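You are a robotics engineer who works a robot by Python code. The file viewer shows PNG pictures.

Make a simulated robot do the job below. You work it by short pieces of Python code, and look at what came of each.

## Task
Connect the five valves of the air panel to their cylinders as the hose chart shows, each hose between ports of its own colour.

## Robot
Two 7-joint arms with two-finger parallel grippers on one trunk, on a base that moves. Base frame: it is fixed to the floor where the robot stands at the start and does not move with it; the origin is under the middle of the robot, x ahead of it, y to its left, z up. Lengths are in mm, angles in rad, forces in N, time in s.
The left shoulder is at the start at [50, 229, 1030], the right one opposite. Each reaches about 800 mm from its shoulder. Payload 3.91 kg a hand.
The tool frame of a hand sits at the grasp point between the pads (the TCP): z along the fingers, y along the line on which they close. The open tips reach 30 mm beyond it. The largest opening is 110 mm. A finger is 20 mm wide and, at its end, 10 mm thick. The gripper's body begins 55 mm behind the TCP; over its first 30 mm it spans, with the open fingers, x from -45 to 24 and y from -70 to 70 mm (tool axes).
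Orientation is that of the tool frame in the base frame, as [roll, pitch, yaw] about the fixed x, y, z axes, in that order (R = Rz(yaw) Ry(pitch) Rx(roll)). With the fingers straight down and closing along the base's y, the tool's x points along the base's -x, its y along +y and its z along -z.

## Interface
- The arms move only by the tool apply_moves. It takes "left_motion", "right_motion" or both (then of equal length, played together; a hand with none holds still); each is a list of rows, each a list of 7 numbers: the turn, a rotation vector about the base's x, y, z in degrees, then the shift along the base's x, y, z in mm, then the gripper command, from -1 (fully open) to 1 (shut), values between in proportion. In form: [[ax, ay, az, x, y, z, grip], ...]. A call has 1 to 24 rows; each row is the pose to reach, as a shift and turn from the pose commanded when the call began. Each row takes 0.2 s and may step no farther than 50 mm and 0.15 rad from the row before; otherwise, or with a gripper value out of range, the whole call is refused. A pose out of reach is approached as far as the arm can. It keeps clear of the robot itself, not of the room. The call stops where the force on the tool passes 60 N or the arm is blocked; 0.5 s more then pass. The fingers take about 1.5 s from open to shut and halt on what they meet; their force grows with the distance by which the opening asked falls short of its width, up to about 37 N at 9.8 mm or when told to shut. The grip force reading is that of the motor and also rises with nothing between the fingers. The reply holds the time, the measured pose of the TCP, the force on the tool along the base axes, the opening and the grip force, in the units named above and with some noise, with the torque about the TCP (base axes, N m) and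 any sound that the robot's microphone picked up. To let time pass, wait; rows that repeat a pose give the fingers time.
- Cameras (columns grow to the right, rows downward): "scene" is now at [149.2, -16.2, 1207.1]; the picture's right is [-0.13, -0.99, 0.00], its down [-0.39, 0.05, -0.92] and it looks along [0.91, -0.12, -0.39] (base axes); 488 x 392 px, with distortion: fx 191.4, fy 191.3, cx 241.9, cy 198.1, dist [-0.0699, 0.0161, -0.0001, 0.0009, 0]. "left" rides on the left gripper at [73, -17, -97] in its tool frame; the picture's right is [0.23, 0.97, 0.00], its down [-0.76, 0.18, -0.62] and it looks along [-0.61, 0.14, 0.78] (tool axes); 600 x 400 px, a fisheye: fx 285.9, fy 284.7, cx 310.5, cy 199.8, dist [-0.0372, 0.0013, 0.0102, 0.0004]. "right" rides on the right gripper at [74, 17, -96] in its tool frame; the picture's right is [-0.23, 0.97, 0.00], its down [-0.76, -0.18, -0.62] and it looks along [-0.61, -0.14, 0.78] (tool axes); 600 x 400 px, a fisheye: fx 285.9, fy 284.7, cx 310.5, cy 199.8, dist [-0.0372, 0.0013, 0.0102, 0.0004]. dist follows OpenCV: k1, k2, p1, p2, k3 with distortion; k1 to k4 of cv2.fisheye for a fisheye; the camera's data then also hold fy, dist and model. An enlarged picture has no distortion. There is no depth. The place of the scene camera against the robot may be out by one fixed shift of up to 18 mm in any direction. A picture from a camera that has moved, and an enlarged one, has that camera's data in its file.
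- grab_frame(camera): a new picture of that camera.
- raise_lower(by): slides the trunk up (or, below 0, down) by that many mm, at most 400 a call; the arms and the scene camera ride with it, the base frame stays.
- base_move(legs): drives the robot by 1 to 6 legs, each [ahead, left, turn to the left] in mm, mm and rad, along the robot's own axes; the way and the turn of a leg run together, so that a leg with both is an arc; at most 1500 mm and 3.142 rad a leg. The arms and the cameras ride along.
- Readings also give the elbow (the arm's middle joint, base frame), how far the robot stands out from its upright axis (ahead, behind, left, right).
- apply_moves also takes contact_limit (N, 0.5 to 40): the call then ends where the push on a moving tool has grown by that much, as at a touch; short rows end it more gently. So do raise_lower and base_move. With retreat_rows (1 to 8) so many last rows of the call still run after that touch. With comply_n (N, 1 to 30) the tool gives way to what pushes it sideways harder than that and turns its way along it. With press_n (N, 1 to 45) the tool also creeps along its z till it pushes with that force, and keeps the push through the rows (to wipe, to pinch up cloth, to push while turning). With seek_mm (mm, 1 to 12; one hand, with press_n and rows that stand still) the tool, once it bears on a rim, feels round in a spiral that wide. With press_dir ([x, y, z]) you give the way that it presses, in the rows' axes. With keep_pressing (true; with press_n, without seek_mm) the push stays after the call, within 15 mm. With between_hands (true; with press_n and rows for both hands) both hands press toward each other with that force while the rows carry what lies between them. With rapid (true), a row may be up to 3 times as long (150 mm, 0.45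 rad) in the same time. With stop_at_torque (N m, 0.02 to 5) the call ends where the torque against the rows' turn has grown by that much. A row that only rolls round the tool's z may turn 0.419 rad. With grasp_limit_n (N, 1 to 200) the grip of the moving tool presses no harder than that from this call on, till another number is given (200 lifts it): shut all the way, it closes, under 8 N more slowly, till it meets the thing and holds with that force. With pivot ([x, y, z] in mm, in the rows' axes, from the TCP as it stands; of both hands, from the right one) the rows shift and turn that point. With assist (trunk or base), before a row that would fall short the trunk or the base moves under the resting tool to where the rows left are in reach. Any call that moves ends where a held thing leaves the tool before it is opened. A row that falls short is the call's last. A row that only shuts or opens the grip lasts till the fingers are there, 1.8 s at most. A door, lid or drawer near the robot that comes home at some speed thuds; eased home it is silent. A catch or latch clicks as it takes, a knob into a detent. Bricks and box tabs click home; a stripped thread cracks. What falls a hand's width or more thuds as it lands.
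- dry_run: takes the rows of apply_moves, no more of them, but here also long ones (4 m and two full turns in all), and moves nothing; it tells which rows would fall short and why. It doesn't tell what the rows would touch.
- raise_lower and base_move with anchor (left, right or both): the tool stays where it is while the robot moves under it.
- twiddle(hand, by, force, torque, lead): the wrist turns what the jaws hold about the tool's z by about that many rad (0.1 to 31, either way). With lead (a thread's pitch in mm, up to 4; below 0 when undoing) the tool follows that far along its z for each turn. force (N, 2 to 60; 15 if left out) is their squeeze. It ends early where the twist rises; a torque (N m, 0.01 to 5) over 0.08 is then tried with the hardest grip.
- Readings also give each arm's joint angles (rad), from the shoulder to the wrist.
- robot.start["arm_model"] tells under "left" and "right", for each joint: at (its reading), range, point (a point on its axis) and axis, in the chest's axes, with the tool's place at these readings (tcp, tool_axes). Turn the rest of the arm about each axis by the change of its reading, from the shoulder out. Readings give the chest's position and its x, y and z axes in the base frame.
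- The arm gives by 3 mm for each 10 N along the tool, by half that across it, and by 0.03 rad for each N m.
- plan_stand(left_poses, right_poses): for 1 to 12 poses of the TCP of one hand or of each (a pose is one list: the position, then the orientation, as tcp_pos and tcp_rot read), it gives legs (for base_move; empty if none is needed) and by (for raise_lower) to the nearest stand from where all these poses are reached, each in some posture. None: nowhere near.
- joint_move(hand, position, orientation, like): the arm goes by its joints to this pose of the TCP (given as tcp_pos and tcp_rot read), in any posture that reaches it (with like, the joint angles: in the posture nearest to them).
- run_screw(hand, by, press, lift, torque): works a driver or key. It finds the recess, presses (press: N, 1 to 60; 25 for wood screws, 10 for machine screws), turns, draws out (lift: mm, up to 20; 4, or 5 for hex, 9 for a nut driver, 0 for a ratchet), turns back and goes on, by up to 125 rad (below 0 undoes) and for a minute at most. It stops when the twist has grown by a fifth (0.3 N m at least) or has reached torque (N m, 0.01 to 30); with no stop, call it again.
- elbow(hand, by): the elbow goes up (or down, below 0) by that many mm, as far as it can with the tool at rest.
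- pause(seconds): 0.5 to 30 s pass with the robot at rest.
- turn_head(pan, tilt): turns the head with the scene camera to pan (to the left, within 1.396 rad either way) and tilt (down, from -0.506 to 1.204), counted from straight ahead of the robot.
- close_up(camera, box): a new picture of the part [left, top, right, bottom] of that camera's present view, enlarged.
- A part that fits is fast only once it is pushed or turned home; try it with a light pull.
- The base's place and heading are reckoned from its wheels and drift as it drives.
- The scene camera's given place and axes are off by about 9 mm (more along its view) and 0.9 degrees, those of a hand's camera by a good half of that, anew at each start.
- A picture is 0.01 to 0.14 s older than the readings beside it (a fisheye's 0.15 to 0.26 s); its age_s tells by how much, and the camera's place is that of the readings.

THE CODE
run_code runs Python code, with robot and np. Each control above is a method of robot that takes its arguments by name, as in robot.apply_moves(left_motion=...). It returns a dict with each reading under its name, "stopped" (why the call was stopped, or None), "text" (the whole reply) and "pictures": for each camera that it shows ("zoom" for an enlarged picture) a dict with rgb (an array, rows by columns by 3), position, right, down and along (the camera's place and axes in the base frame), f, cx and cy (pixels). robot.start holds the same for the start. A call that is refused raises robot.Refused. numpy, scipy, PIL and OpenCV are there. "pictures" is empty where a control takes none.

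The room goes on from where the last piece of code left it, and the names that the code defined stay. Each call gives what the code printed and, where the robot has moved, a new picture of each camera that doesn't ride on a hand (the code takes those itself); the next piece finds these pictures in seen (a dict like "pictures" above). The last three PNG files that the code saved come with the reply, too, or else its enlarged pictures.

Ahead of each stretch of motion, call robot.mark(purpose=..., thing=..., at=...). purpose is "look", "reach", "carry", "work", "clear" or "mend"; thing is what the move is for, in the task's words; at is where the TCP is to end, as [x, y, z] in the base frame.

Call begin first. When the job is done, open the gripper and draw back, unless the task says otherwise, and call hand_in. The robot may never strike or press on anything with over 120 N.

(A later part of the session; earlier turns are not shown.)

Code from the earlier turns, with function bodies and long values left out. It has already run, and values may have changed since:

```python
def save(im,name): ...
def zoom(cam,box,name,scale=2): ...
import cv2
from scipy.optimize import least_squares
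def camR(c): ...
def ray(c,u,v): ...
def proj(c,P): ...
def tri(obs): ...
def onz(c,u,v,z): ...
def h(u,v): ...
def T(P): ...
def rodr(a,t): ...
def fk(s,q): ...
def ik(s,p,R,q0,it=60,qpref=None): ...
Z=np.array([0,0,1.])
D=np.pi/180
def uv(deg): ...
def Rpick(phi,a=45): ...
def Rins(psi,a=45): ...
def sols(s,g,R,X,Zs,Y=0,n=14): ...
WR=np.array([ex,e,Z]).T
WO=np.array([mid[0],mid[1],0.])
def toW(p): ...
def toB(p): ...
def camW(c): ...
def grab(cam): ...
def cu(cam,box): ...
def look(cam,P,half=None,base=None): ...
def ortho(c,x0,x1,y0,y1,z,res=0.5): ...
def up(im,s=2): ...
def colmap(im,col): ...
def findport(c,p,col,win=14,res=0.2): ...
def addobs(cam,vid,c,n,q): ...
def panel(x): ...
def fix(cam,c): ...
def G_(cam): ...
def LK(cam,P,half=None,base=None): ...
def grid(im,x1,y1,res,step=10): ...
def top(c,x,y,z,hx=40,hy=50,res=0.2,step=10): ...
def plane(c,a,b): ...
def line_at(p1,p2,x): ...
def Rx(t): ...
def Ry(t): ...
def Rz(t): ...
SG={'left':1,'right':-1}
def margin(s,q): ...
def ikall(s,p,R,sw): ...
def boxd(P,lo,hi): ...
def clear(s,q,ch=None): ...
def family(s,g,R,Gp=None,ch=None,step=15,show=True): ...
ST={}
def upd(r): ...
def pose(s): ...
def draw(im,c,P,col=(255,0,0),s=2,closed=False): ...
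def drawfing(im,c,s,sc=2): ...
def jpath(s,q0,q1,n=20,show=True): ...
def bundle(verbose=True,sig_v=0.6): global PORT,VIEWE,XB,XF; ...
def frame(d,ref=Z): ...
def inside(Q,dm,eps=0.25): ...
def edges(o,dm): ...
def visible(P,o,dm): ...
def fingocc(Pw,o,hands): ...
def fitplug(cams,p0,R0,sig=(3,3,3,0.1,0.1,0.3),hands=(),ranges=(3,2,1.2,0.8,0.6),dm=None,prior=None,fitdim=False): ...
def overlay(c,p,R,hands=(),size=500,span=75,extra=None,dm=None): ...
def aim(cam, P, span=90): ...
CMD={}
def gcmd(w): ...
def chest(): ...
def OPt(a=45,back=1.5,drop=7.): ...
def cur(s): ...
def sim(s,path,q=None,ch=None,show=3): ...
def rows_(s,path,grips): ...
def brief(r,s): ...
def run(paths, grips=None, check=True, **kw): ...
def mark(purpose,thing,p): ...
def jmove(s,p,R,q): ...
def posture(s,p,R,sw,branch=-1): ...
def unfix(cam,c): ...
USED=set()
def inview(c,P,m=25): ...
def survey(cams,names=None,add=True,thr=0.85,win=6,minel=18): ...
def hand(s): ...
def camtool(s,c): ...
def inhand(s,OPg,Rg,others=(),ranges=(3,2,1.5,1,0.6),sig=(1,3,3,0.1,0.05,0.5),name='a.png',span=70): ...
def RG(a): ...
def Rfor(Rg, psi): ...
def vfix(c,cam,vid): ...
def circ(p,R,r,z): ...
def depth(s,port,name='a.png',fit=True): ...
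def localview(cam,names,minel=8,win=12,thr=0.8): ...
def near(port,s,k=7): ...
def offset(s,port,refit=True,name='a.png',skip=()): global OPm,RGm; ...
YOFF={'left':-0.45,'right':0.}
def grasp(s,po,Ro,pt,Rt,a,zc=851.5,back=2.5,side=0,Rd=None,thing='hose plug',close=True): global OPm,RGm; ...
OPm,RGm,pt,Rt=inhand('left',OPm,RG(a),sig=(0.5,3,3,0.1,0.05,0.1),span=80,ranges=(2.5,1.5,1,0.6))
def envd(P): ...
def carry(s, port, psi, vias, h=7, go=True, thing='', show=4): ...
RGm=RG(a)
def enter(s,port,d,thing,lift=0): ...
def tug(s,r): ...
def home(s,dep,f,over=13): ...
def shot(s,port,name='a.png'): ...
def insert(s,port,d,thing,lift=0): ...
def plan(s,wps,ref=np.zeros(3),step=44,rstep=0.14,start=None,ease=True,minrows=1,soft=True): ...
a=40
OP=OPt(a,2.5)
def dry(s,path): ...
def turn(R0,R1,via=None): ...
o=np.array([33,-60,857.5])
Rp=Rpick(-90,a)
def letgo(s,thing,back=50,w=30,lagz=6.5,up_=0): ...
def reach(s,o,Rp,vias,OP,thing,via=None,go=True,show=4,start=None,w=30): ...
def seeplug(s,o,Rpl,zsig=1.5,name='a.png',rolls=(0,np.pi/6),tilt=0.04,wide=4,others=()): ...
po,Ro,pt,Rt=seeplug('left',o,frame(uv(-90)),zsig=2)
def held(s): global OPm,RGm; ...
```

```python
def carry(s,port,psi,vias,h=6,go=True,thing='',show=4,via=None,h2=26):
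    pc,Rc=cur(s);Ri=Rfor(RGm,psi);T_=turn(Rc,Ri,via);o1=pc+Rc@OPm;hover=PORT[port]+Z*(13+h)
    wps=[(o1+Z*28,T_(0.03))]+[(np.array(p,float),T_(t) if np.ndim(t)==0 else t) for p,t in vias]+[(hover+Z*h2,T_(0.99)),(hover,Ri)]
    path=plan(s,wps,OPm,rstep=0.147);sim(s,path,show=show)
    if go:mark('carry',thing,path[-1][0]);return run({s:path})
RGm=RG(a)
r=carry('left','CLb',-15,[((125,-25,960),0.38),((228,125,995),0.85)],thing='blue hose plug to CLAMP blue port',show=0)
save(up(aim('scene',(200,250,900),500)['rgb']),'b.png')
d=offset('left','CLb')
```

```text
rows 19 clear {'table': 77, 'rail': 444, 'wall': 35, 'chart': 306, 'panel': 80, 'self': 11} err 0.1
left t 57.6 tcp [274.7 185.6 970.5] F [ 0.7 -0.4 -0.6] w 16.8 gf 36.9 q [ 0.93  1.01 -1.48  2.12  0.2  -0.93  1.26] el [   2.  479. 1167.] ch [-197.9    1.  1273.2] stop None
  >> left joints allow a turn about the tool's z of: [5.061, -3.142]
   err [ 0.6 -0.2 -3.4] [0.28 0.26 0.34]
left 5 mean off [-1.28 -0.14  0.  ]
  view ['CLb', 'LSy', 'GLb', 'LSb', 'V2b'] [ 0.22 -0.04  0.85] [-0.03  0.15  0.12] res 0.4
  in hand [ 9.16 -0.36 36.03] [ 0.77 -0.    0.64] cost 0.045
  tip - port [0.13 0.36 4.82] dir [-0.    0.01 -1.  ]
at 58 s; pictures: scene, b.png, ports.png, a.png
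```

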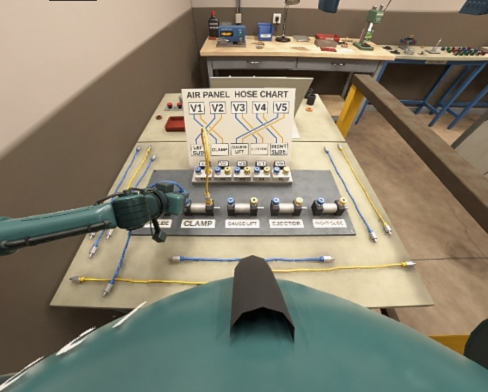

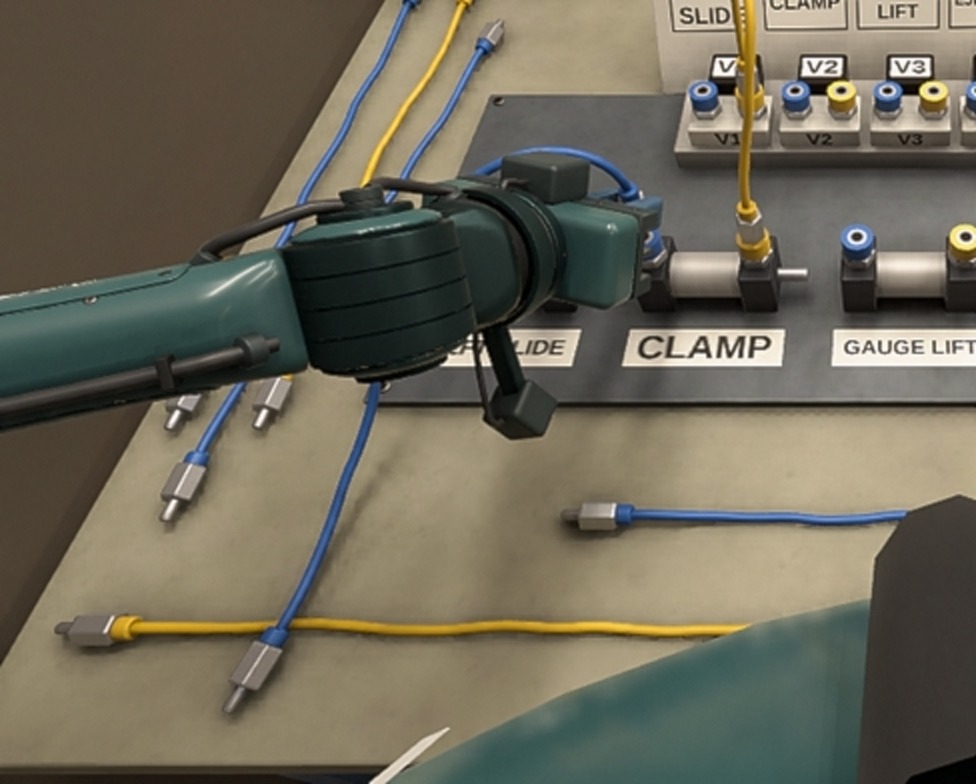

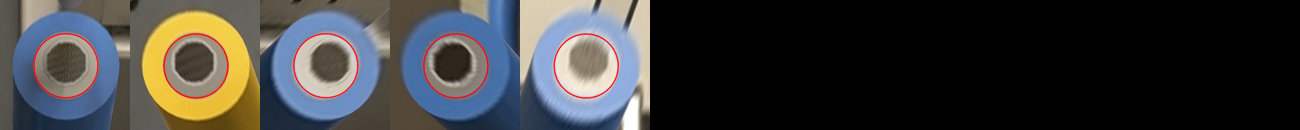

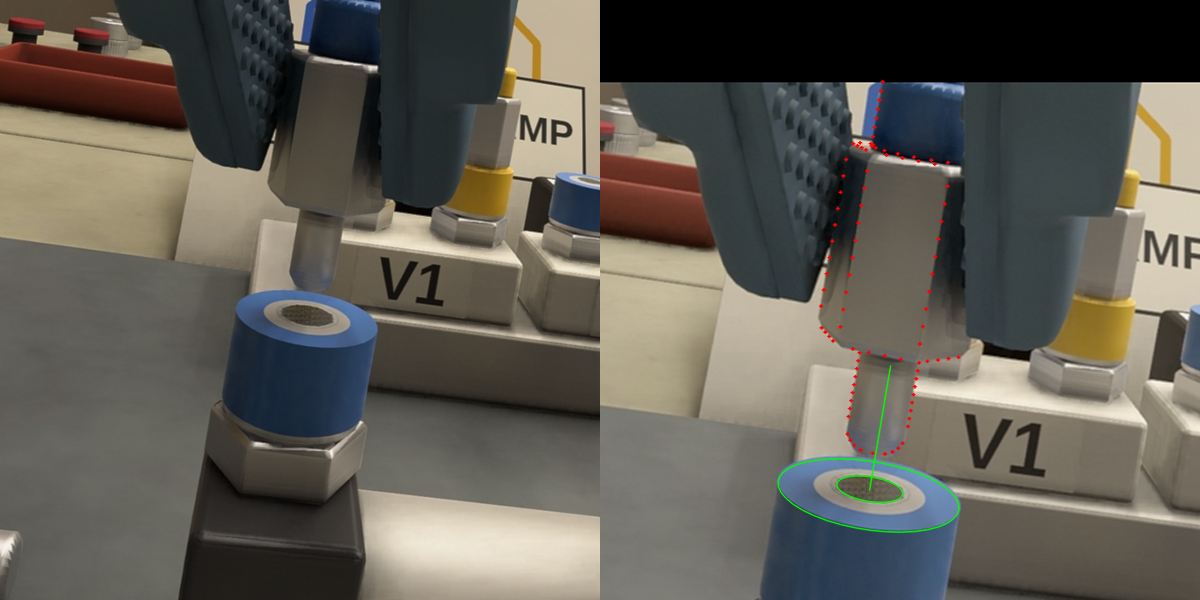

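```python
def enter(s,port,d,thing,lift=0):
    pc,Rc=cur(s);dxy=np.array([-d[0],-d[1],0]);gap=d[2];mark('work',thing,pc+dxy-Z*(gap+13))
    zs=[z for z in np.linspace(0,gap-2,max(2,int(np.ceil((gap-2)/4))+1))[1:]] if gap>2.5 else [-lift]
    zs+=[gap+0.5,gap+3,gap+5.5]
    z0=camtool(s,G_(s))[0][2];r=run({s:[(pc+dxy-Z*z,Rc) for z in zs]},contact_limit=7)
    f=(np.array(r[s+'_wrist_force'])@WR);went=z0-camtool(s,G_(s))[0][2];print('entered',round(went-gap,1),'F',f.round(1))
    return r,went-gap,f
def finish(s,port,dep,f):
    r=home(s,dep,f,over=14)
    if 'snap' in r['text'] or 'click' in r['text']:r=tug(s,r);USED.add(port);print('SEATED',port)
    else:print('NO SNAP')
    shot(s,port)
def insert(s,port,d,thing,lift=0):
    r,dep,f=enter(s,port,d,thing,lift)
    if dep<3.5:
        d=offset(s,port,skip=(port,));dep=-d[2]
        if dep<3.5:print('ON RIM');return d
    finish(s,port,dep,f)
d=insert('left','CLb',d,'blue hose plug into CLAMP blue port')
```

```text
left t 58.7 tcp [276.1 184.9 964.5] F [-1.2  1.5  4.4] w 16.8 gf 37.6 q [ 0.91  1.   -1.48  2.1   0.17 -0.92  1.28] el [   2.  479. 1161.] ch [-198.3    0.1 1273.7] stop None
  >> left joints allow a turn about the tool's z of: [5.061, -3.142]
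   err [ 2.1 -0.6  0.9] [0.33 0.01 0.42]
entered 2.8 F [-1.2  1.5  4.4]
left 4 mean off [-1.74  0.25  0.  ]
  view ['LSy', 'GLb', 'LSb', 'V2b'] [-0.39 -0.75  1.2 ] [ 0.09  0.16 -0.01] res 0.4
  in hand [ 8.76 -0.19 36.47] [0.76 0.   0.65] cost 0.043
  tip - port [ 0.39  0.04 -2.41] dir [ 0.01  0.01 -1.  ]
ON RIM
at 59 s; pictures: scene, ports.png, a.png
```

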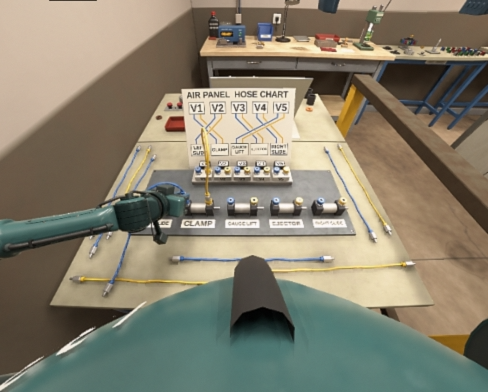

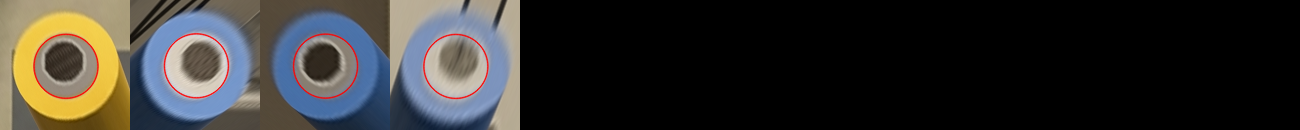

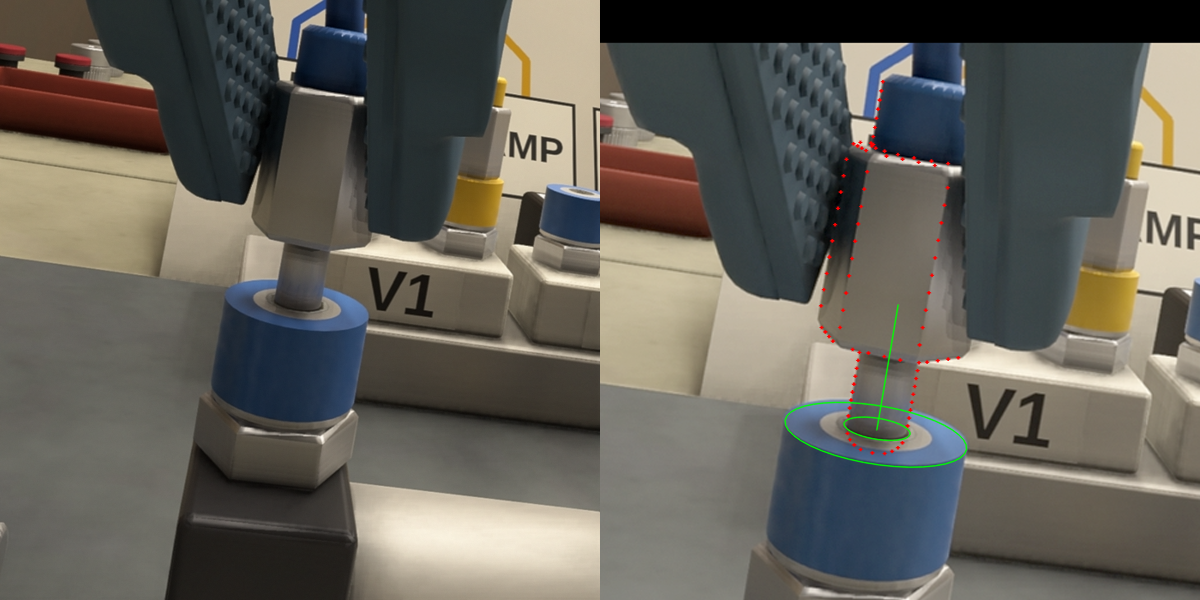

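```python
def insert(s,port,d,thing,lift=0):
    r,dep,f=enter(s,port,d,thing,lift)
    if dep<2.5:
        d=offset(s,port,skip=(port,));dep=-d[2]
        if dep<2.2 and np.hypot(d[0],d[1])>0.8:print('ON RIM');return d
    finish(s,port,dep,f)
finish('left','CLb',3.0,[0,0,4.4])
S=aim('scene',(35,385,856),100);save(top(S,45,385,856,hx=50,hy=50),'b.png')
```

```text
left t 60.3 tcp [273.  185.6 954.6] F [-5.1  4.3 23.2] w 16.8 gf 37.1 q [ 0.87  0.99 -1.48  2.08  0.1  -0.9   1.31] el [  -2.  478. 1156.] ch [-200.4    1.  1273.3] stop None
  >> left joints allow a turn about the tool's z of: [5.061, -3.142]
  >> heard: snap
   err [-1.1  0.2 12.8] [ 0.09 -1.29  0.27]
left t 61.0 tcp [274.4 185.5 956.4] F [  3.1  -3.6 -11.3] w 16.8 gf 36.9 q [ 0.92  1.   -1.51  2.09  0.17 -0.91  1.29] el [   4.  479. 1162.] ch [-196.4    1.7 1273.5] stop None
  >> left joints allow a turn about the tool's z of: [5.061, -3.142]
   err [ 0.3  0.1 -5.2] [0.17 0.88 0.2 ]
SEATED CLb
at 61 s; pictures: scene, a.png, b.png
```

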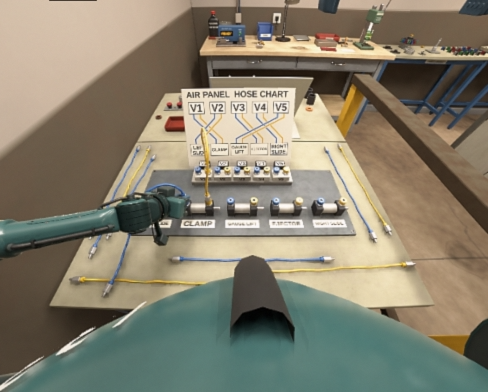

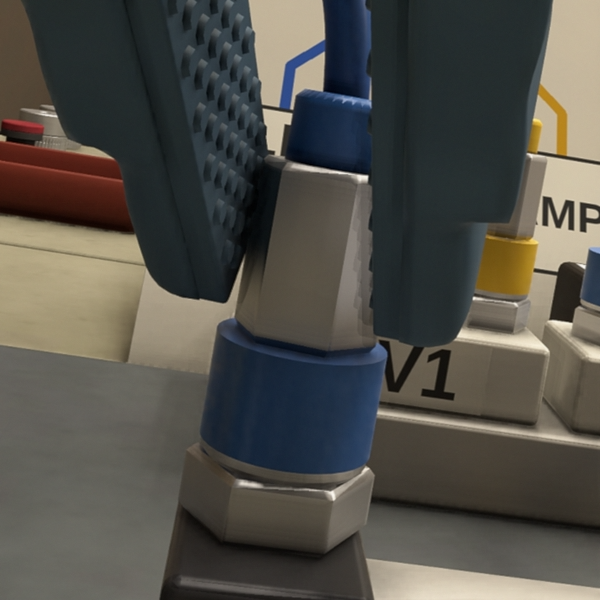

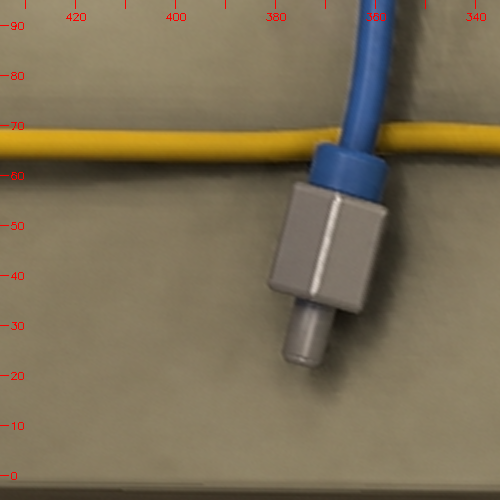

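```python
p,R,inf=fitplug([S],np.array([34,372,856.5]),frame(uv(170))@Rz(0.3),sig=(3,0.7,3,0.1,0.1,0.5),ranges=(3,2,1.2,0.8));print(p,R[:,2],inf['cost'])
o=p.copy();phi=np.arctan2(R[1,2],R[0,2])/D;CH=chest()
def fam(s,g,R,OP,step=15,br=-1):
    for sw,q,c_,k,el in family(s,g,R,OP,step=step,ch=chest(),show=False):
        if q[5]*br>0 and sw>=0 and q[1]<1.6:print('  ',sw,q,k,int(c_),el.round())
for a in(38,30):
    Rp=Rpick(phi,a);OP=OPt(a,2.5);print(a);fam('left',o-Rp[:,2]*28+Z*14,Rp,OP)
a=32;Rp=Rpick(phi,a);OP=OPt(a,2.5);pc,Rc=cur('left')
reach('left',o,Rp,[((170,270,990),0.4),((70,350,950),0.85)],OP,'',go=False,start=(pc-Z*6.5-Rc[:,2]*50,Rc),show=2)
```

```text
[ 34.69 372.09 856.19] [-0.96  0.26 -0.02] 0.06078981047511865
38
   90 [ 0.76  1.11 -1.25  1.8   1.41 -1.86  0.44] wall 22 [ -34.  500. 1165.]
   105 [ 1.22  1.11 -1.83  1.8   1.57 -1.65  0.46] wall 21 [  -3.  500. 1216.]
   120 [ 1.59  1.02 -2.32  1.8   1.73 -1.45  0.44] wall 35 [  30.  486. 1263.]
30
   75 [ 0.27  1.06 -0.62  1.93  1.18 -1.97  0.38] wall 27 [ -88.  495. 1121.]
   90 [ 0.64  1.19 -1.12  1.93  1.35 -1.76  0.45] wall 9 [ -61.  512. 1174.]
   105 [ 1.24  1.22 -1.83  1.93  1.49 -1.55  0.48] wall 7 [ -29.  515. 1228.]
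   120 [ 1.7   1.1  -2.4   1.93  1.64 -1.33  0.48] wall 20 [   6.  501. 1278.]
1 [ 210.  226. 1011.] [ 1.08  1.23 -1.5   2.35  0.61 -1.04  1.08] [ -39.  517. 1218.] 0.0
3 [ 177.  262. 1025.] [ 1.22  1.32 -1.48  2.35  1.06 -1.2   0.84] [ -56.  526. 1242.] 0.0
5 [ 142.  297. 1020.] [ 1.26  1.36 -1.48  2.29  1.32 -1.39  0.68] [ -65.  529. 1249.] 0.0
7 [106. 330. 997.] [ 1.23  1.36 -1.53  2.19  1.45 -1.54  0.58] [ -65.  529. 1246.] 0.0
9 [ 81. 355. 947.] [ 1.15  1.26 -1.62  2.01  1.48 -1.63  0.5 ] [ -44.  520. 1226.] 0.0
11 [ 75. 361. 918.] [ 1.1   1.2  -1.66  1.9   1.48 -1.63  0.47] [ -31.  513. 1213.] 0.1
12 [ 75. 361. 918.] [ 1.1   1.2  -1.66  1.9   1.48 -1.63  0.47] [ -30.  512. 1212.] 0.0
rows 13 clear {'table': 95, 'rail': 660, 'wall': -7, 'chart': 355, 'panel': 118, 'self': 138} err 0.1
at 61 s; pictures: none, as the robot has not moved
```

```python
def clear(s,q,ch=None):
    ch=chest() if ch is None else ch
    p,R,pts,_=fk(s,q);t=np.linspace(0,1,7)[:,None]
    ua=pts[1]+(pts[3]-pts[1])*t[3:];fa=pts[3]+(pts[5]-pts[3])*t[1:];hd=pts[5]+R[:,2]*np.array([[50.],[90]])
    gb=p+np.array([[x,y,-70] for x in(-12,10) for y in(-55,55)]+[[x,y,-100] for x in(-12,12) for y in(-55,55)]+[[-32,0,-72],[-32,0,-100],[76,-20*SG[s],-103]])@R.T
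    P=np.vstack([ua,fa,hd,gb]);rad=np.r_[[60,62,64,67],58,52,50,50,50,58,45,45,[16]*10,25]
    e={k:(v-rad).min() for k,v in envd(P+ch).items()}
    e['self']=(np.minimum(boxd(P,[-130,-110,-330],[100,110,60])-45,np.linalg.norm(P-[20,0,190],axis=1)-115)-rad).min()
    return e,pts[3]+ch
a=40;Rp=Rpick(phi,a);OP=OPt(a,2.5)
pw_=pc-Z*6.5-Rc[:,2]*50;q0=ik('left',pw_-chest(),Rc,ST['left_joint angles'])[0];print(q0)
pj=o-Rp[:,2]*28+Z*25-Rp@OP
for sw in(120,127,133):
    q=posture('left',pj,Rp,sw)
    if q is not None:print(sw,q,jpath('left',q0,q,show=sw==127))
```

```text
[ 0.91  1.11 -1.5   2.27  0.15 -0.97  1.31]
120 [ 1.61  1.   -2.32  1.8   1.76 -1.49  0.43] ({'table': 76, 'rail': 653, 'wall': 18, 'chart': 328, 'panel': 76, 'self': 124}, np.float64(64.38548756759454))
0.0 [237. 195. 987.] [ 0.74 -0.2  -0.64] [ -23.  500. 1180.]
0.1 [226. 209. 956.] [ 0.63 -0.14 -0.76] [ -13.  497. 1186.]
0.2 [212. 224. 929.] [ 0.51 -0.07 -0.86] [  -3.  494. 1193.]
0.3 [195. 242. 908.] [ 0.37  0.   -0.93] [   6.  491. 1201.]
0.4 [176. 261. 892.] [ 0.22  0.07 -0.97] [  15.  489. 1211.]
0.5 [157. 281. 884.] [ 0.07  0.14 -0.99] [  23.  486. 1221.]
0.6 [138. 300. 881.] [-0.09  0.19 -0.98] [  30.  483. 1232.]
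0.7 [120. 319. 885.] [-0.24  0.22 -0.95] [  36.  480. 1245.]
0.8 [104. 335. 894.] [-0.38  0.23 -0.9 ] [  41.  478. 1258.]
0.9 [ 90. 349. 908.] [-0.51  0.21 -0.83] [  45.  475. 1272.]
1.0 [ 80. 360. 925.] [-0.62  0.17 -0.77] [  48.  473. 1287.]
127 [ 1.72  0.93 -2.49  1.8   1.84 -1.39  0.41] ({'table': 73, 'rail': 653, 'wall': 18, 'chart': 328, 'panel': 78, 'self': 124}, np.float64(69.07362769895073))
at 61 s; pictures: none, as the robot has not moved
```

```python
keep=ST['chest position']
for dy in(0,-50,-80):
    ch=chest()+[0,dy,0];print('=====',dy)
    for nm,g,R,OP_ in [('b1L',o,Rpick(phi,36),OPt(36)),('y4n',(197,436,856),Rpick(180,28),OPt(28)),('b4n',(140,464,856),Rpick(175,28),OPt(28)),('b3n',(203,494,856),Rpick(180,28),OPt(28)),('far',(560,420,856),Rpick(10,40),OPt(40)),('LSb',(297,325,940),Rins(-10,28),OPt(28))]:
        print(nm,[(sw,int(c_),k[0],round(q[5],1),int(el[1])) for sw,q,c_,k,el in family('left',g,R,OP_,step=20,ch=ch,show=False) if q[5]<0 and q[1]<1.6 and 40<=sw])
ch=chest()+[0,-70,0];a=36;Rp=Rpick(phi,a);OP=OPt(a,2.5);T_=turn(Rc,Rp)
path=plan('left',[(np.array([170,270,990.]),T_(0.4)),(np.array([70,350,950.]),T_(0.85)),(o-Rp[:,2]*28+Z*14,Rp)],OP,start=(pw_+[0,-70,0],Rc));sim('left',path,q=q0,ch=ch)
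```

```text
===== 0
b1L [(80, 28, 'w', np.float64(-1.9), 489), (100, 13, 'w', np.float64(-1.6), 504), (120, 25, 'w', np.float64(-1.4), 492)]
y4n [(60, 25, 'p', np.float64(-1.9), 430), (80, 25, 'p', np.float64(-1.8), 451), (100, 25, 'p', np.float64(-1.6), 459), (120, 25, 'p', np.float64(-1.4), 452), (140, 25, 'p', np.float64(-1.3), 431)]
b4n [(60, 54, 'w', np.float64(-2.0), 454), (80, 34, 'w', np.float64(-1.8), 483), (100, 22, 'w', np.float64(-1.6), 495), (120, 27, 'w', np.float64(-1.4), 490)]
b3n [(40, 19, 'w', np.float64(-2.0), 405), (60, 19, 'w', np.float64(-1.9), 429), (80, 19, 'w', np.float64(-1.8), 446), (100, 20, 'w', np.float64(-1.6), 452), (120, 20, 'w', np.float64(-1.5), 448), (140, 20, 'w', np.float64(-1.4), 434)]
far []
LSb [(40, 70, 't', np.float64(-0.7), 387), (60, 63, 'w', np.float64(-0.5), 454), (80, 14, 'w', np.float64(-0.5), 503), (100, -8, 'w', np.float64(-0.5), 526), (120, -4, 'w', np.float64(-0.6), 522)]
===== -50
b1L [(80, 52, 't', np.float64(-1.9), 445), (100, 52, 't', np.float64(-1.7), 464), (120, 52, 't', np.float64(-1.4), 458)]
y4n [(40, 25, 'p', np.float64(-2.0), 356), (60, 25, 'p', np.float64(-1.9), 383), (80, 25, 'p', np.float64(-1.8), 402), (100, 25, 'p', np.float64(-1.6), 409), (120, 25, 'p', np.float64(-1.5), 404), (140, 25, 'p', np.float64(-1.3), 389)]
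b4n [(60, 54, 'w', np.float64(-1.9), 408), (80, 54, 'w', np.float64(-1.8), 435), (100, 54, 'w', np.float64(-1.6), 447), (120, 54, 'w', np.float64(-1.4), 444), (140, 54, 'w', np.float64(-1.2), 426)]
b3n [(40, 19, 'w', np.float64(-1.8), 358), (60, 19, 'w', np.float64(-1.8), 371), (80, 19, 'w', np.float64(-1.7), 379), (100, 19, 'w', np.float64(-1.6), 383), (120, 19, 'w', np.float64(-1.5), 381), (140, 20, 'w', np.float64(-1.5), 375)]
far []
LSb [(40, 70, 't', np.float64(-0.7), 338), (60, 70, 't', np.float64(-0.5), 403), (80, 65, 'w', np.float64(-0.3), 452), (100, 37, 'w', np.float64(-0.3), 480), (120, 35, 'w', np.float64(-0.5), 482)]
===== -80
b1L [(80, 52, 't', np.float64(-1.9), 417), (100, 52, 't', np.float64(-1.7), 437), (120, 52, 't', np.float64(-1.4), 435)]
y4n [(40, 25, 'p', np.float64(-1.9), 330), (60, 25, 'p', np.float64(-1.9), 352), (80, 25, 'p', np.float64(-1.7), 368), (100, 25, 'p', np.float64(-1.6), 374), (120, 25, 'p', np.float64(-1.5), 371), (140, 25, 'p', np.float64(-1.4), 359)]
b4n [(60, 54, 'w', np.float64(-1.9), 380), (80, 54, 'w', np.float64(-1.8), 404), (100, 54, 'w', np.float64(-1.6), 415), (120, 54, 'w', np.float64(-1.4), 413), (140, 54, 'w', np.float64(-1.3), 399)]
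b3n []
far []
LSb [(40, 70, 't', np.float64(-0.7), 311), (60, 70, 't', np.float64(-0.5), 373), (80, 70, 't', np.float64(-0.3), 422), (100, 67, 'w', np.float64(-0.2), 450), (120, 61, 'w', np.float64(-0.4), 456)]
2 [ 199.  219. 1019.] [ 1.15  1.43 -1.5   2.32  0.9  -0.97  0.81] [ -87.  465. 1249.] 0.1
5 [ 153.  290. 1024.] [ 1.24  1.52 -1.46  2.2   1.37 -1.29  0.44] [-112.  469. 1264.] 0.0
8 [104. 333. 995.] [ 1.2   1.47 -1.51  2.05  1.48 -1.58  0.32] [ -97.  467. 1256.] 0.0
11 [ 79. 359. 923.] [ 1.09  1.28 -1.63  1.77  1.47 -1.68  0.25] [ -51.  452. 1222.] 0.0
13 [ 78. 360. 916.] [ 1.08  1.26 -1.64  1.74  1.47 -1.68  0.25] [ -47.  450. 1218.] 0.0
rows 14 clear {'table': 89, 'rail': 604, 'wall': 48, 'chart': 339, 'panel': 110, 'self': 136} err 0.1
at 61 s; pictures: none, as the robot has not moved
```

```python
def reloc(cams=('scene',)):
    global WO,WR
    out=survey(list(cams),add=False,win=12);Q=np.array([q for c in cams for n,q,_ in out[c]]);P=np.array([PORT[n] for c in cams for n,q,_ in out[c]])
    s=least_squares(lambda x:((P@Rz(x[2]).T+[x[0],x[1],0])-Q)[:,:2].ravel(),np.zeros(3),loss='soft_l1',f_scale=0.3,x_scale=[1,1,0.003]);x=s.x
    print('reloc',x[:2],x[2]/D,'res',np.abs(s.fun).max().round(2),len(P))
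    WO=WO+WR@[x[0],x[1],0];WR=WR@Rz(x[2]);CMD.clear()
r=letgo('left','blue hose plug in CLAMP blue port',back=55,lagz=6)
mark('reach','blue hose free plug for V1',pose('left')[0]+[0,-50,0])
r=upd(robot.base_move(legs=[[0,-50,0]]));CMD.clear();brief(r,'left');print(r['robot x, y, heading'])
reloc();print(chest())
S=aim('scene',(35,372,856),100)
p,R,inf=fitplug([S],o,frame(uv(phi))@Rz(0.3),sig=(3,0.7,3,0.1,0.1,0.5),ranges=(3,2,1.2,0.8));print(p,R[:,2],inf['cost']);save(overlay(S,p,R),'a.png')
o=p.copy();phi=np.arctan2(R[1,2],R[0,2])/D;Rp=Rpick(phi,a)
reach('left',o,Rp,[((170,260,990),0.4),((70,350,950),0.85)],OP,'',go=False,show=2)
```

```text
left t 62.5 tcp [232.4 194.6 992.2] F [-0.7 -0.7  0.4] w 29.9 gf 0.0 q [ 0.91  1.12 -1.48  2.29  0.17 -0.99  1.3 ] el [ -25.  499. 1179.] ch [-199.     1.2 1272.9] stop None
  >> left joints allow a turn about the tool's z of: [4.887, -3.142]
  >> the left forearm leant on something, up to 6 N
   err [-0.9 -1.8  1.2] [0.19 0.34 0.27]
left t 63.9 tcp [233.8 144.5 990.6] F [ 0.3  0.3 -0.2] w 29.9 gf 0.1 q [ 0.91  1.12 -1.48  2.29  0.17 -0.99  1.3 ] el [ -22.  451. 1183.] ch [-199.7  -47.9 1273.4] stop None
[376.0, -158.1, -0.301]
scene 15 mean off [ 0.18 -0.42  0.  ]
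reloc [ 0.24 -0.1 ] -0.04835954290980906 res 0.25 15
[-199.86  -48.01 1273.4 ]
[ 34.6  372.11 856.06] [-0.96  0.27 -0.03] 0.053817932644706065
1 [ 209.  195. 1013.] [ 1.08  1.29 -1.48  2.34  0.68 -1.01  1.02] [ -56.  473. 1226.] 0.1
3 [ 177.  249. 1026.] [ 1.21  1.41 -1.45  2.29  1.15 -1.17  0.69] [ -84.  484. 1251.] 0.0
5 [ 143.  292. 1021.] [ 1.24  1.44 -1.45  2.2   1.39 -1.39  0.51] [ -93.  486. 1256.] 0.0
7 [107. 328. 998.] [ 1.21  1.42 -1.5   2.08  1.48 -1.58  0.4 ] [ -88.  485. 1252.] 0.0
9 [ 83. 354. 947.] [ 1.13  1.3  -1.6   1.87  1.49 -1.69  0.33] [ -58.  474. 1229.] 0.0
11 [ 78. 360. 917.] [ 1.08  1.23 -1.64  1.76  1.48 -1.69  0.3 ] [ -42.  466. 1214.] 0.1
12 [ 78. 360. 916.] [ 1.08  1.22 -1.64  1.76  1.48 -1.69  0.3 ] [ -41.  466. 1214.] 0.0
rows 13 clear {'table': 89, 'rail': 620, 'wall': 32, 'chart': 339, 'panel': 110, 'self': 135} err 0.1
at 64 s; pictures: scene, ports.png, a.png
```

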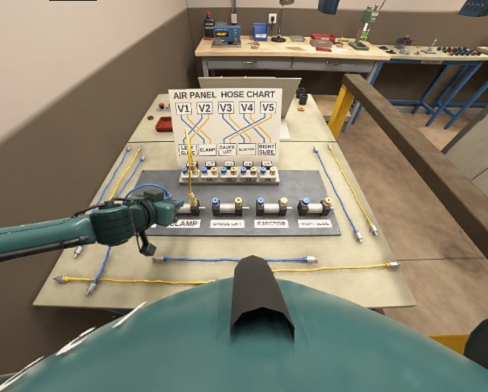

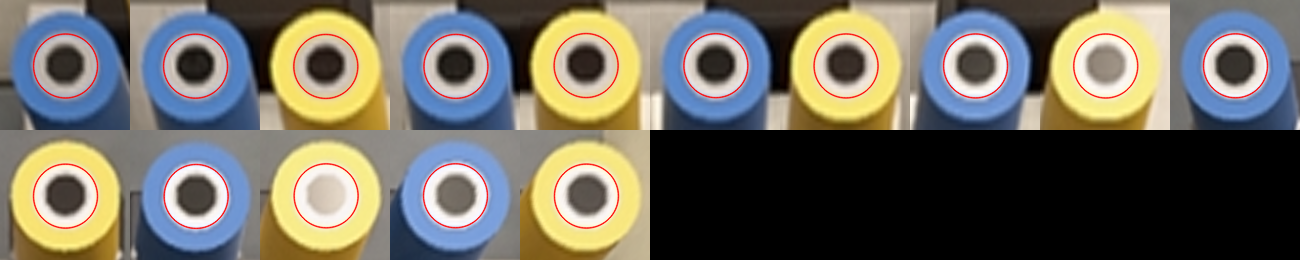

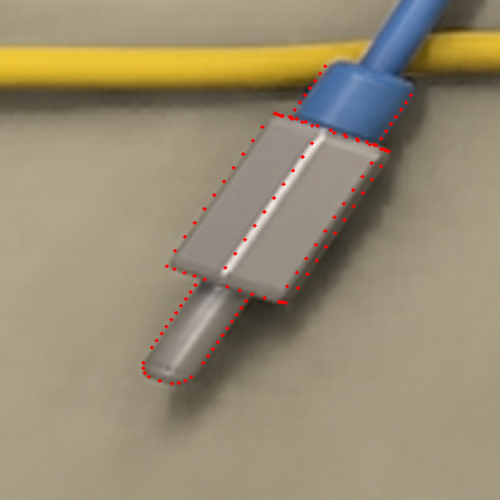

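```python
_e2=envd
def envd(P):
    e=_e2(P);e['wall']=564-P[:,1];return e
a=40;Rp=Rpick(phi,a);OP=OPt(a,2.5)
for vias in ([((185,190,965),0.5),((85,320,935),0.95)],[((190,160,950),0.4),((120,260,925),0.8)]):
    reach('left',o,Rp,vias,OP,'',go=False,show=2)
b=aim('scene',(200,280,950),400);save(up(b['rgb']),'a.png')
```

```text
1 [224. 149. 997.] [ 1.05  1.09 -1.48  2.28  0.58 -1.11  1.11] [ -10.  447. 1196.] 0.0
3 [ 209.  166. 1001.] [ 1.17  1.08 -1.47  2.21  0.98 -1.26  0.93] [   2.  445. 1212.] 0.0
5 [ 190.  189. 1002.] [ 1.24  1.06 -1.47  2.11  1.27 -1.44  0.79] [  10.  442. 1220.] 0.0
7 [162. 229. 993.] [ 1.25  1.08 -1.5   2.    1.47 -1.6   0.66] [   6.  445. 1223.] 0.0
9 [128. 286. 973.] [ 1.22  1.12 -1.57  1.87  1.56 -1.74  0.5 ] [  -7.  452. 1221.] 0.0
11 [ 92. 341. 935.] [ 1.14  1.16 -1.64  1.75  1.54 -1.77  0.35] [ -22.  458. 1213.] 0.0
13 [ 81. 359. 914.] [ 1.1   1.17 -1.67  1.7   1.51 -1.74  0.3 ] [ -27.  459. 1209.] 0.1
14 [ 80. 359. 914.] [ 1.1   1.17 -1.67  1.7   1.51 -1.74  0.3 ] [ -27.  459. 1209.] 0.0
rows 15 clear {'table': 82, 'rail': 601, 'wall': 38, 'chart': 323, 'panel': 96, 'self': 129} err 0.1
1 [218. 146. 992.] [ 1.03  1.09 -1.49  2.29  0.54 -1.11  1.14] [ -11.  447. 1192.] 0.0
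3 [199. 154. 990.] [ 1.13  1.06 -1.48  2.24  0.9  -1.26  0.99] [   4.  441. 1203.] 0.0
5 [180. 171. 983.] [ 1.19  1.03 -1.49  2.14  1.19 -1.41  0.87] [  15.  436. 1208.] 0.0
7 [160. 213. 970.] [ 1.2   1.05 -1.52  2.01  1.39 -1.54  0.71] [  11.  439. 1211.] 0.0
9 [132. 268. 950.] [ 1.17  1.08 -1.57  1.87  1.51 -1.67  0.54] [   1.  445. 1210.] 0.0
11 [ 94. 335. 924.] [ 1.12  1.15 -1.64  1.75  1.52 -1.73  0.36] [ -21.  456. 1209.] 0.0
13 [ 81. 359. 914.] [ 1.09  1.17 -1.66  1.7   1.51 -1.74  0.3 ] [ -28.  459. 1208.] 0.1
14 [ 80. 359. 914.] [ 1.09  1.17 -1.66  1.7   1.51 -1.74  0.3 ] [ -28.  459. 1208.] 0.0
rows 15 clear {'table': 82, 'rail': 600, 'wall': 37, 'chart': 323, 'panel': 96, 'self': 126} err 0.1
at 64 s; pictures: a.png
```

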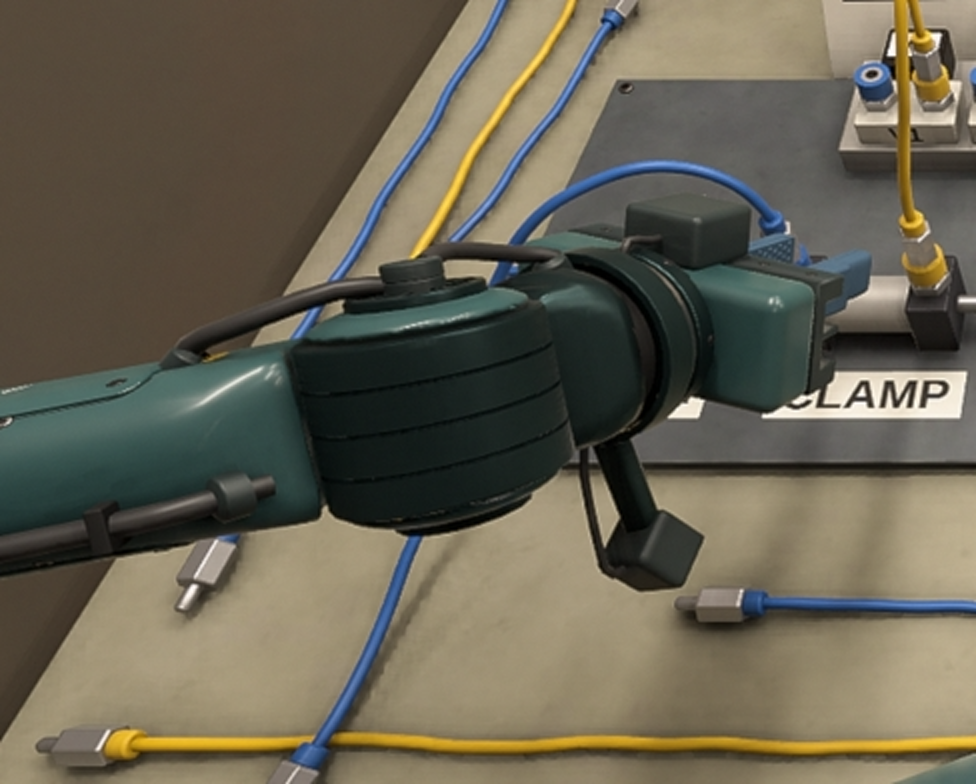

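```python
r=reach('left',o,Rp,[((185,190,968),0.5),((85,320,940),0.95)],OP,'blue hose free plug for V1',show=0)
po,Ro,pt,Rt=seeplug('left',o,frame(R[:,2]),zsig=2,tilt=0.08)
```

```text
rows 15 clear {'table': 82, 'rail': 601, 'wall': 37, 'chart': 323, 'panel': 96, 'self': 129} err 0.1
DRY every row is in reach
left t 67.2 tcp [ 79.6 360.2 913. ] F [0.3 0.4 0.4] w 29.9 gf 0.0 q [ 1.05  1.19 -1.62  1.71  1.5  -1.74  0.3 ] el [ -28.  459. 1207.] ch [-198.7  -47.8 1272.3] stop None
  >> left joints allow a turn about the tool's z of: [3.316, -2.618]
   err [-0.7  0.7 -0.9] [-0.13 -0.21  0.18]
  cost 0.0328 [116] [ 32.72 372.14 856.93] phi 165.0 dz 0.007 roll -3
at 67 s; pictures: scene, a.png
```

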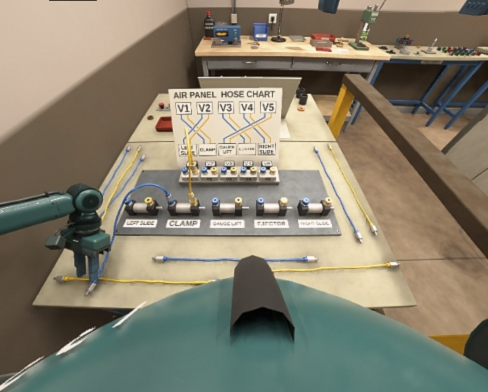

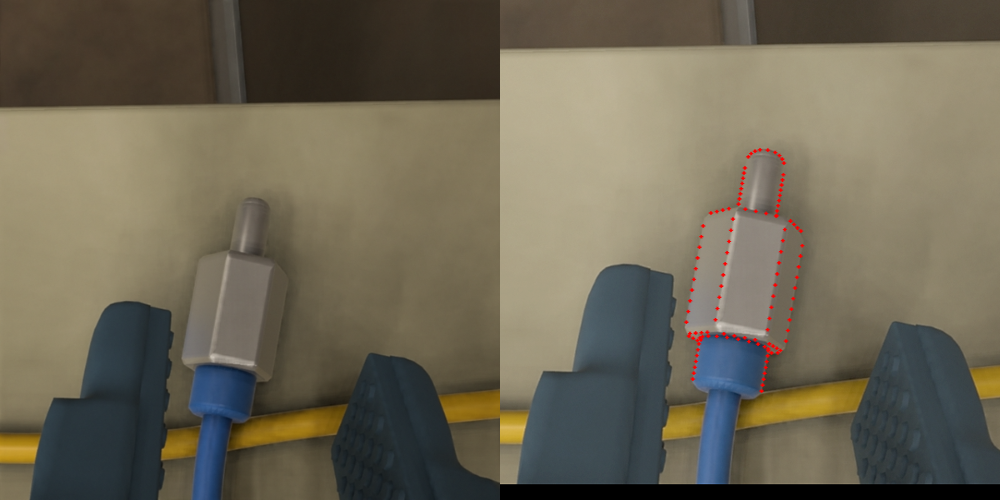

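```python
r=grasp('left',po,Ro,pt,Rt,a,zc=849.5,thing='blue hose free plug for V1');held('left');RGm=RG(a)
carry('left','V1b',-75,[((130,335,950),0.18),((270,290,1010),0.5),((385,225,1005),0.85)],go=False,show=2)
```

```text
shift [-17.95   4.53 -35.44] turn [0.03 0.24 0.33]
left t 68.6 tcp [ 60.8 365.9 881.5] F [-0.3 -0.1 -0.6] w 29.9 gf 0.1 q [ 1.01  1.18 -1.69  1.68  1.47 -1.64  0.29] el [ -32.  459. 1198.] ch [-199.5  -47.5 1272.5] stop None
  >> left joints allow a turn about the tool's z of: [3.142, -2.618]
   err [-1.6  1.9  3. ] [ 0.09 -0.04 -0.04]
left t 69.6 tcp [ 60.7 365.9 881.5] F [-0.8 -0.9  0.3] w 16.7 gf 37.5 q [ 1.01  1.18 -1.69  1.68  1.47 -1.64  0.29] el [ -32.  459. 1198.] ch [-199.5  -47.6 1272.5] stop None
  >> left joints allow a turn about the tool's z of: [3.142, -2.618]
   err [-1.7  1.9  3. ] [ 0.09 -0.04 -0.04]
  held [ 7.93 -0.16 35.48] [ 0.76 -0.    0.64] cost 0.049 axis over corner 7.3
1 [ 80. 357. 938.] [ 1.12  1.28 -1.61  1.83  1.51 -1.7   0.23] [ -52.  472. 1224.] 0.0
3 [149. 330. 977.] [ 1.22  1.18 -1.53  1.74  1.57 -1.74  0.13] [ -20.  460. 1226.] 0.0
5 [ 213.  312. 1019.] [ 1.3   1.13 -1.44  1.66  1.62 -1.68 -0.08] [  -4.  453. 1235.] 0.0
7 [ 273.  295. 1045.] [ 1.32  1.06 -1.36  1.52  1.68 -1.58 -0.31] [  15.  443. 1235.] 0.0
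9 [ 321.  276. 1045.] [ 1.28  1.   -1.3   1.38  1.75 -1.42 -0.58] [  29.  431. 1225.] 0.0
11 [ 364.  253. 1041.] [ 1.22  0.91 -1.22  1.21  1.86 -1.3  -0.88] [  46.  414. 1208.] 0.0
13 [ 415.  205. 1025.] [ 1.18  0.7  -1.15  0.95  1.96 -1.23 -1.17] [  83.  368. 1185.] 0.1
15 [434. 180. 980.] [ 1.11  0.54 -1.09  0.68  2.03 -1.21 -1.47] [ 101.  325. 1159.] 0.0
17 [434. 180. 973.] [ 1.11  0.53 -1.09  0.65  2.03 -1.21 -1.5 ] [ 102.  322. 1156.] 0.0
rows 18 clear {'table': 74, 'rail': 706, 'wall': 24, 'chart': 97, 'panel': 61, 'self': 98} err 0.2
at 70 s; pictures: scene, a.png
```

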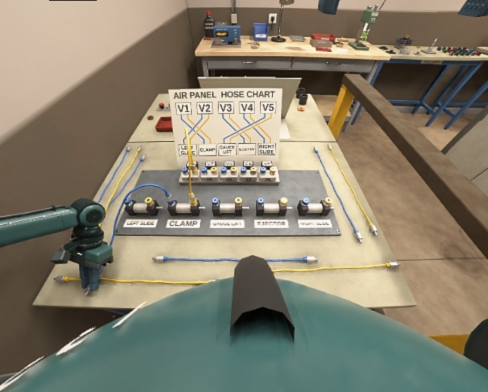

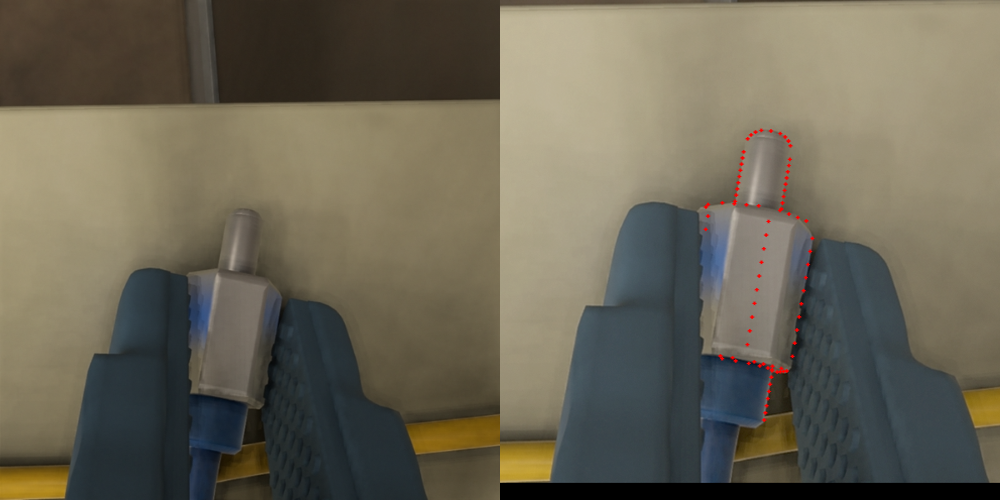

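```python
r=carry('left','V1b',-75,[((135,330,970),0.2),((275,290,1015),0.52),((385,225,1005),0.86)],thing='blue hose plug to V1 blue port',show=0)
save(up(aim('scene',(380,200,1000),380)['rgb']),'b.png')
d=offset('left','V1b')
```

```text
rows 18 clear {'table': 74, 'rail': 706, 'wall': 22, 'chart': 97, 'panel': 61, 'self': 98} err 0.2
left t 73.6 tcp [434.2 180.2 973.6] F [ 0.4 -0.2 -0.2] w 16.7 gf 36.8 q [ 1.09  0.53 -1.04  0.66  2.   -1.22 -1.49] el [ 100.  320. 1154.] ch [-199.5  -47.5 1272.8] stop None
  >> left joints allow a turn about the tool's z of: [1.396, -4.538]
   err [-0.1  0.2  1. ] [-0.23  0.11  0.01]
left 3 mean off [-2.   -3.97  0.  ]
  view ['V1b', 'V3b', 'GLb'] [ 1.56  0.53 -0.72] [ 0.02 -0.04  0.11] res 0.3
  in hand [ 7.65 -0.12 36.29] [ 0.79 -0.01  0.62] cost 0.058
  tip - port [ 0.75 -0.73  5.66] dir [-0.02  0.02 -1.  ]
at 74 s; pictures: scene, b.png, ports.png, a.png
```

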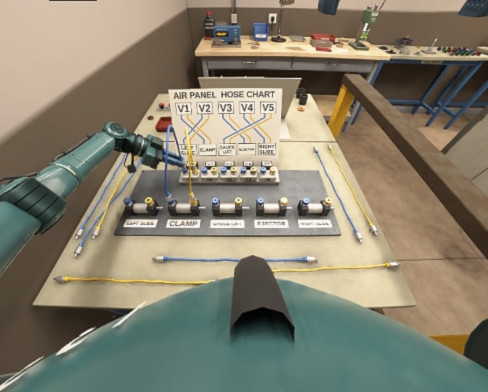

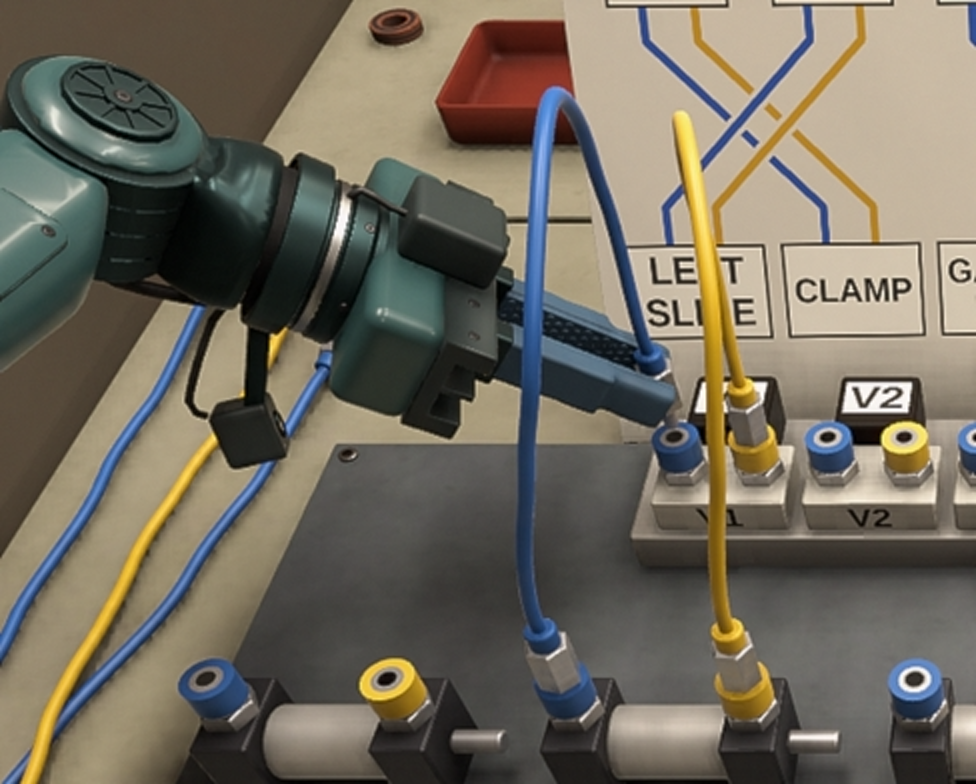

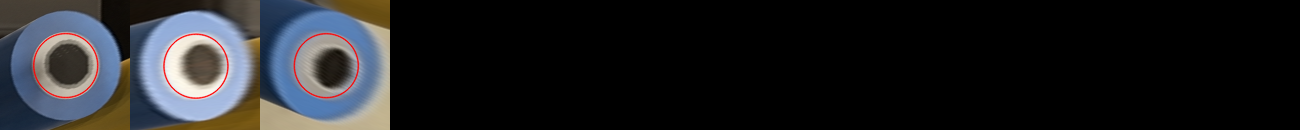

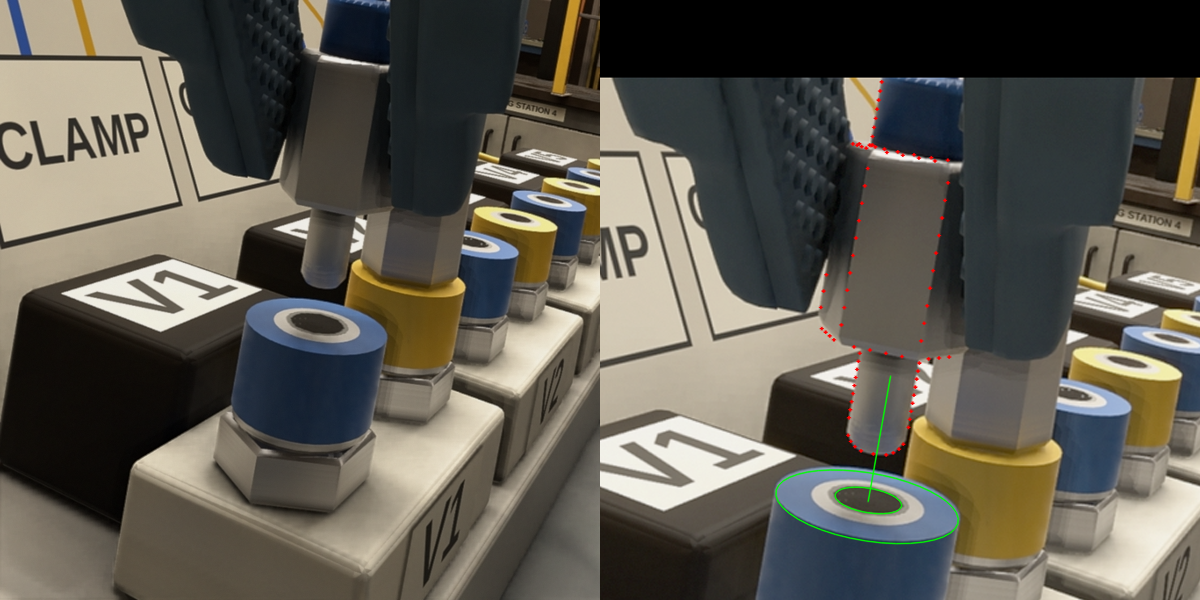

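```python
d=insert('left','V1b',d,'blue hose plug into V1 blue port')
```

```text
left t 75.0 tcp [432.5 180.4 964.2] F [ 0.6 -0.6  2.6] w 16.7 gf 37.4 q [ 1.07  0.51 -1.03  0.62  2.   -1.22 -1.52] el [ 104.  316. 1151.] ch [-199.7  -47.8 1272.8] stop None
  >> left joints allow a turn about the tool's z of: [1.396, -4.712]
   err [-1.1 -0.3  2.7] [-0.28  0.1  -0.04]
entered 3.5 F [ 0.6 -0.6  2.6]
left t 76.7 tcp [432.7 180.7 952.9] F [-2.3  0.  23.3] w 16.8 gf 36.6 q [ 1.07  0.47 -1.    0.53  2.01 -1.23 -1.6 ] el [ 107.  306. 1146.] ch [-200.9  -48.2 1273.9] stop None
  >> left joints allow a turn about the tool's z of: [1.396, -4.712]
  >> heard: snap
   err [-0.8 -0.1 13.6] [-1.41 -0.58 -0.05]
left t 77.4 tcp [433.3 178.7 952.8] F [  0.8  -3.7 -10.5] w 16.7 gf 37.1 q [ 1.09  0.51 -1.09  0.61  2.04 -1.2  -1.53] el [ 105.  318. 1146.] ch [-196.1  -47.  1270.4] stop None
  >> left joints allow a turn about the tool's z of: [1.396, -4.712]
   err [-0.3 -2.1 -7.1] [ 0.18  0.57 -0.21]
SEATED V1b
at 78 s; pictures: scene, a.png
```

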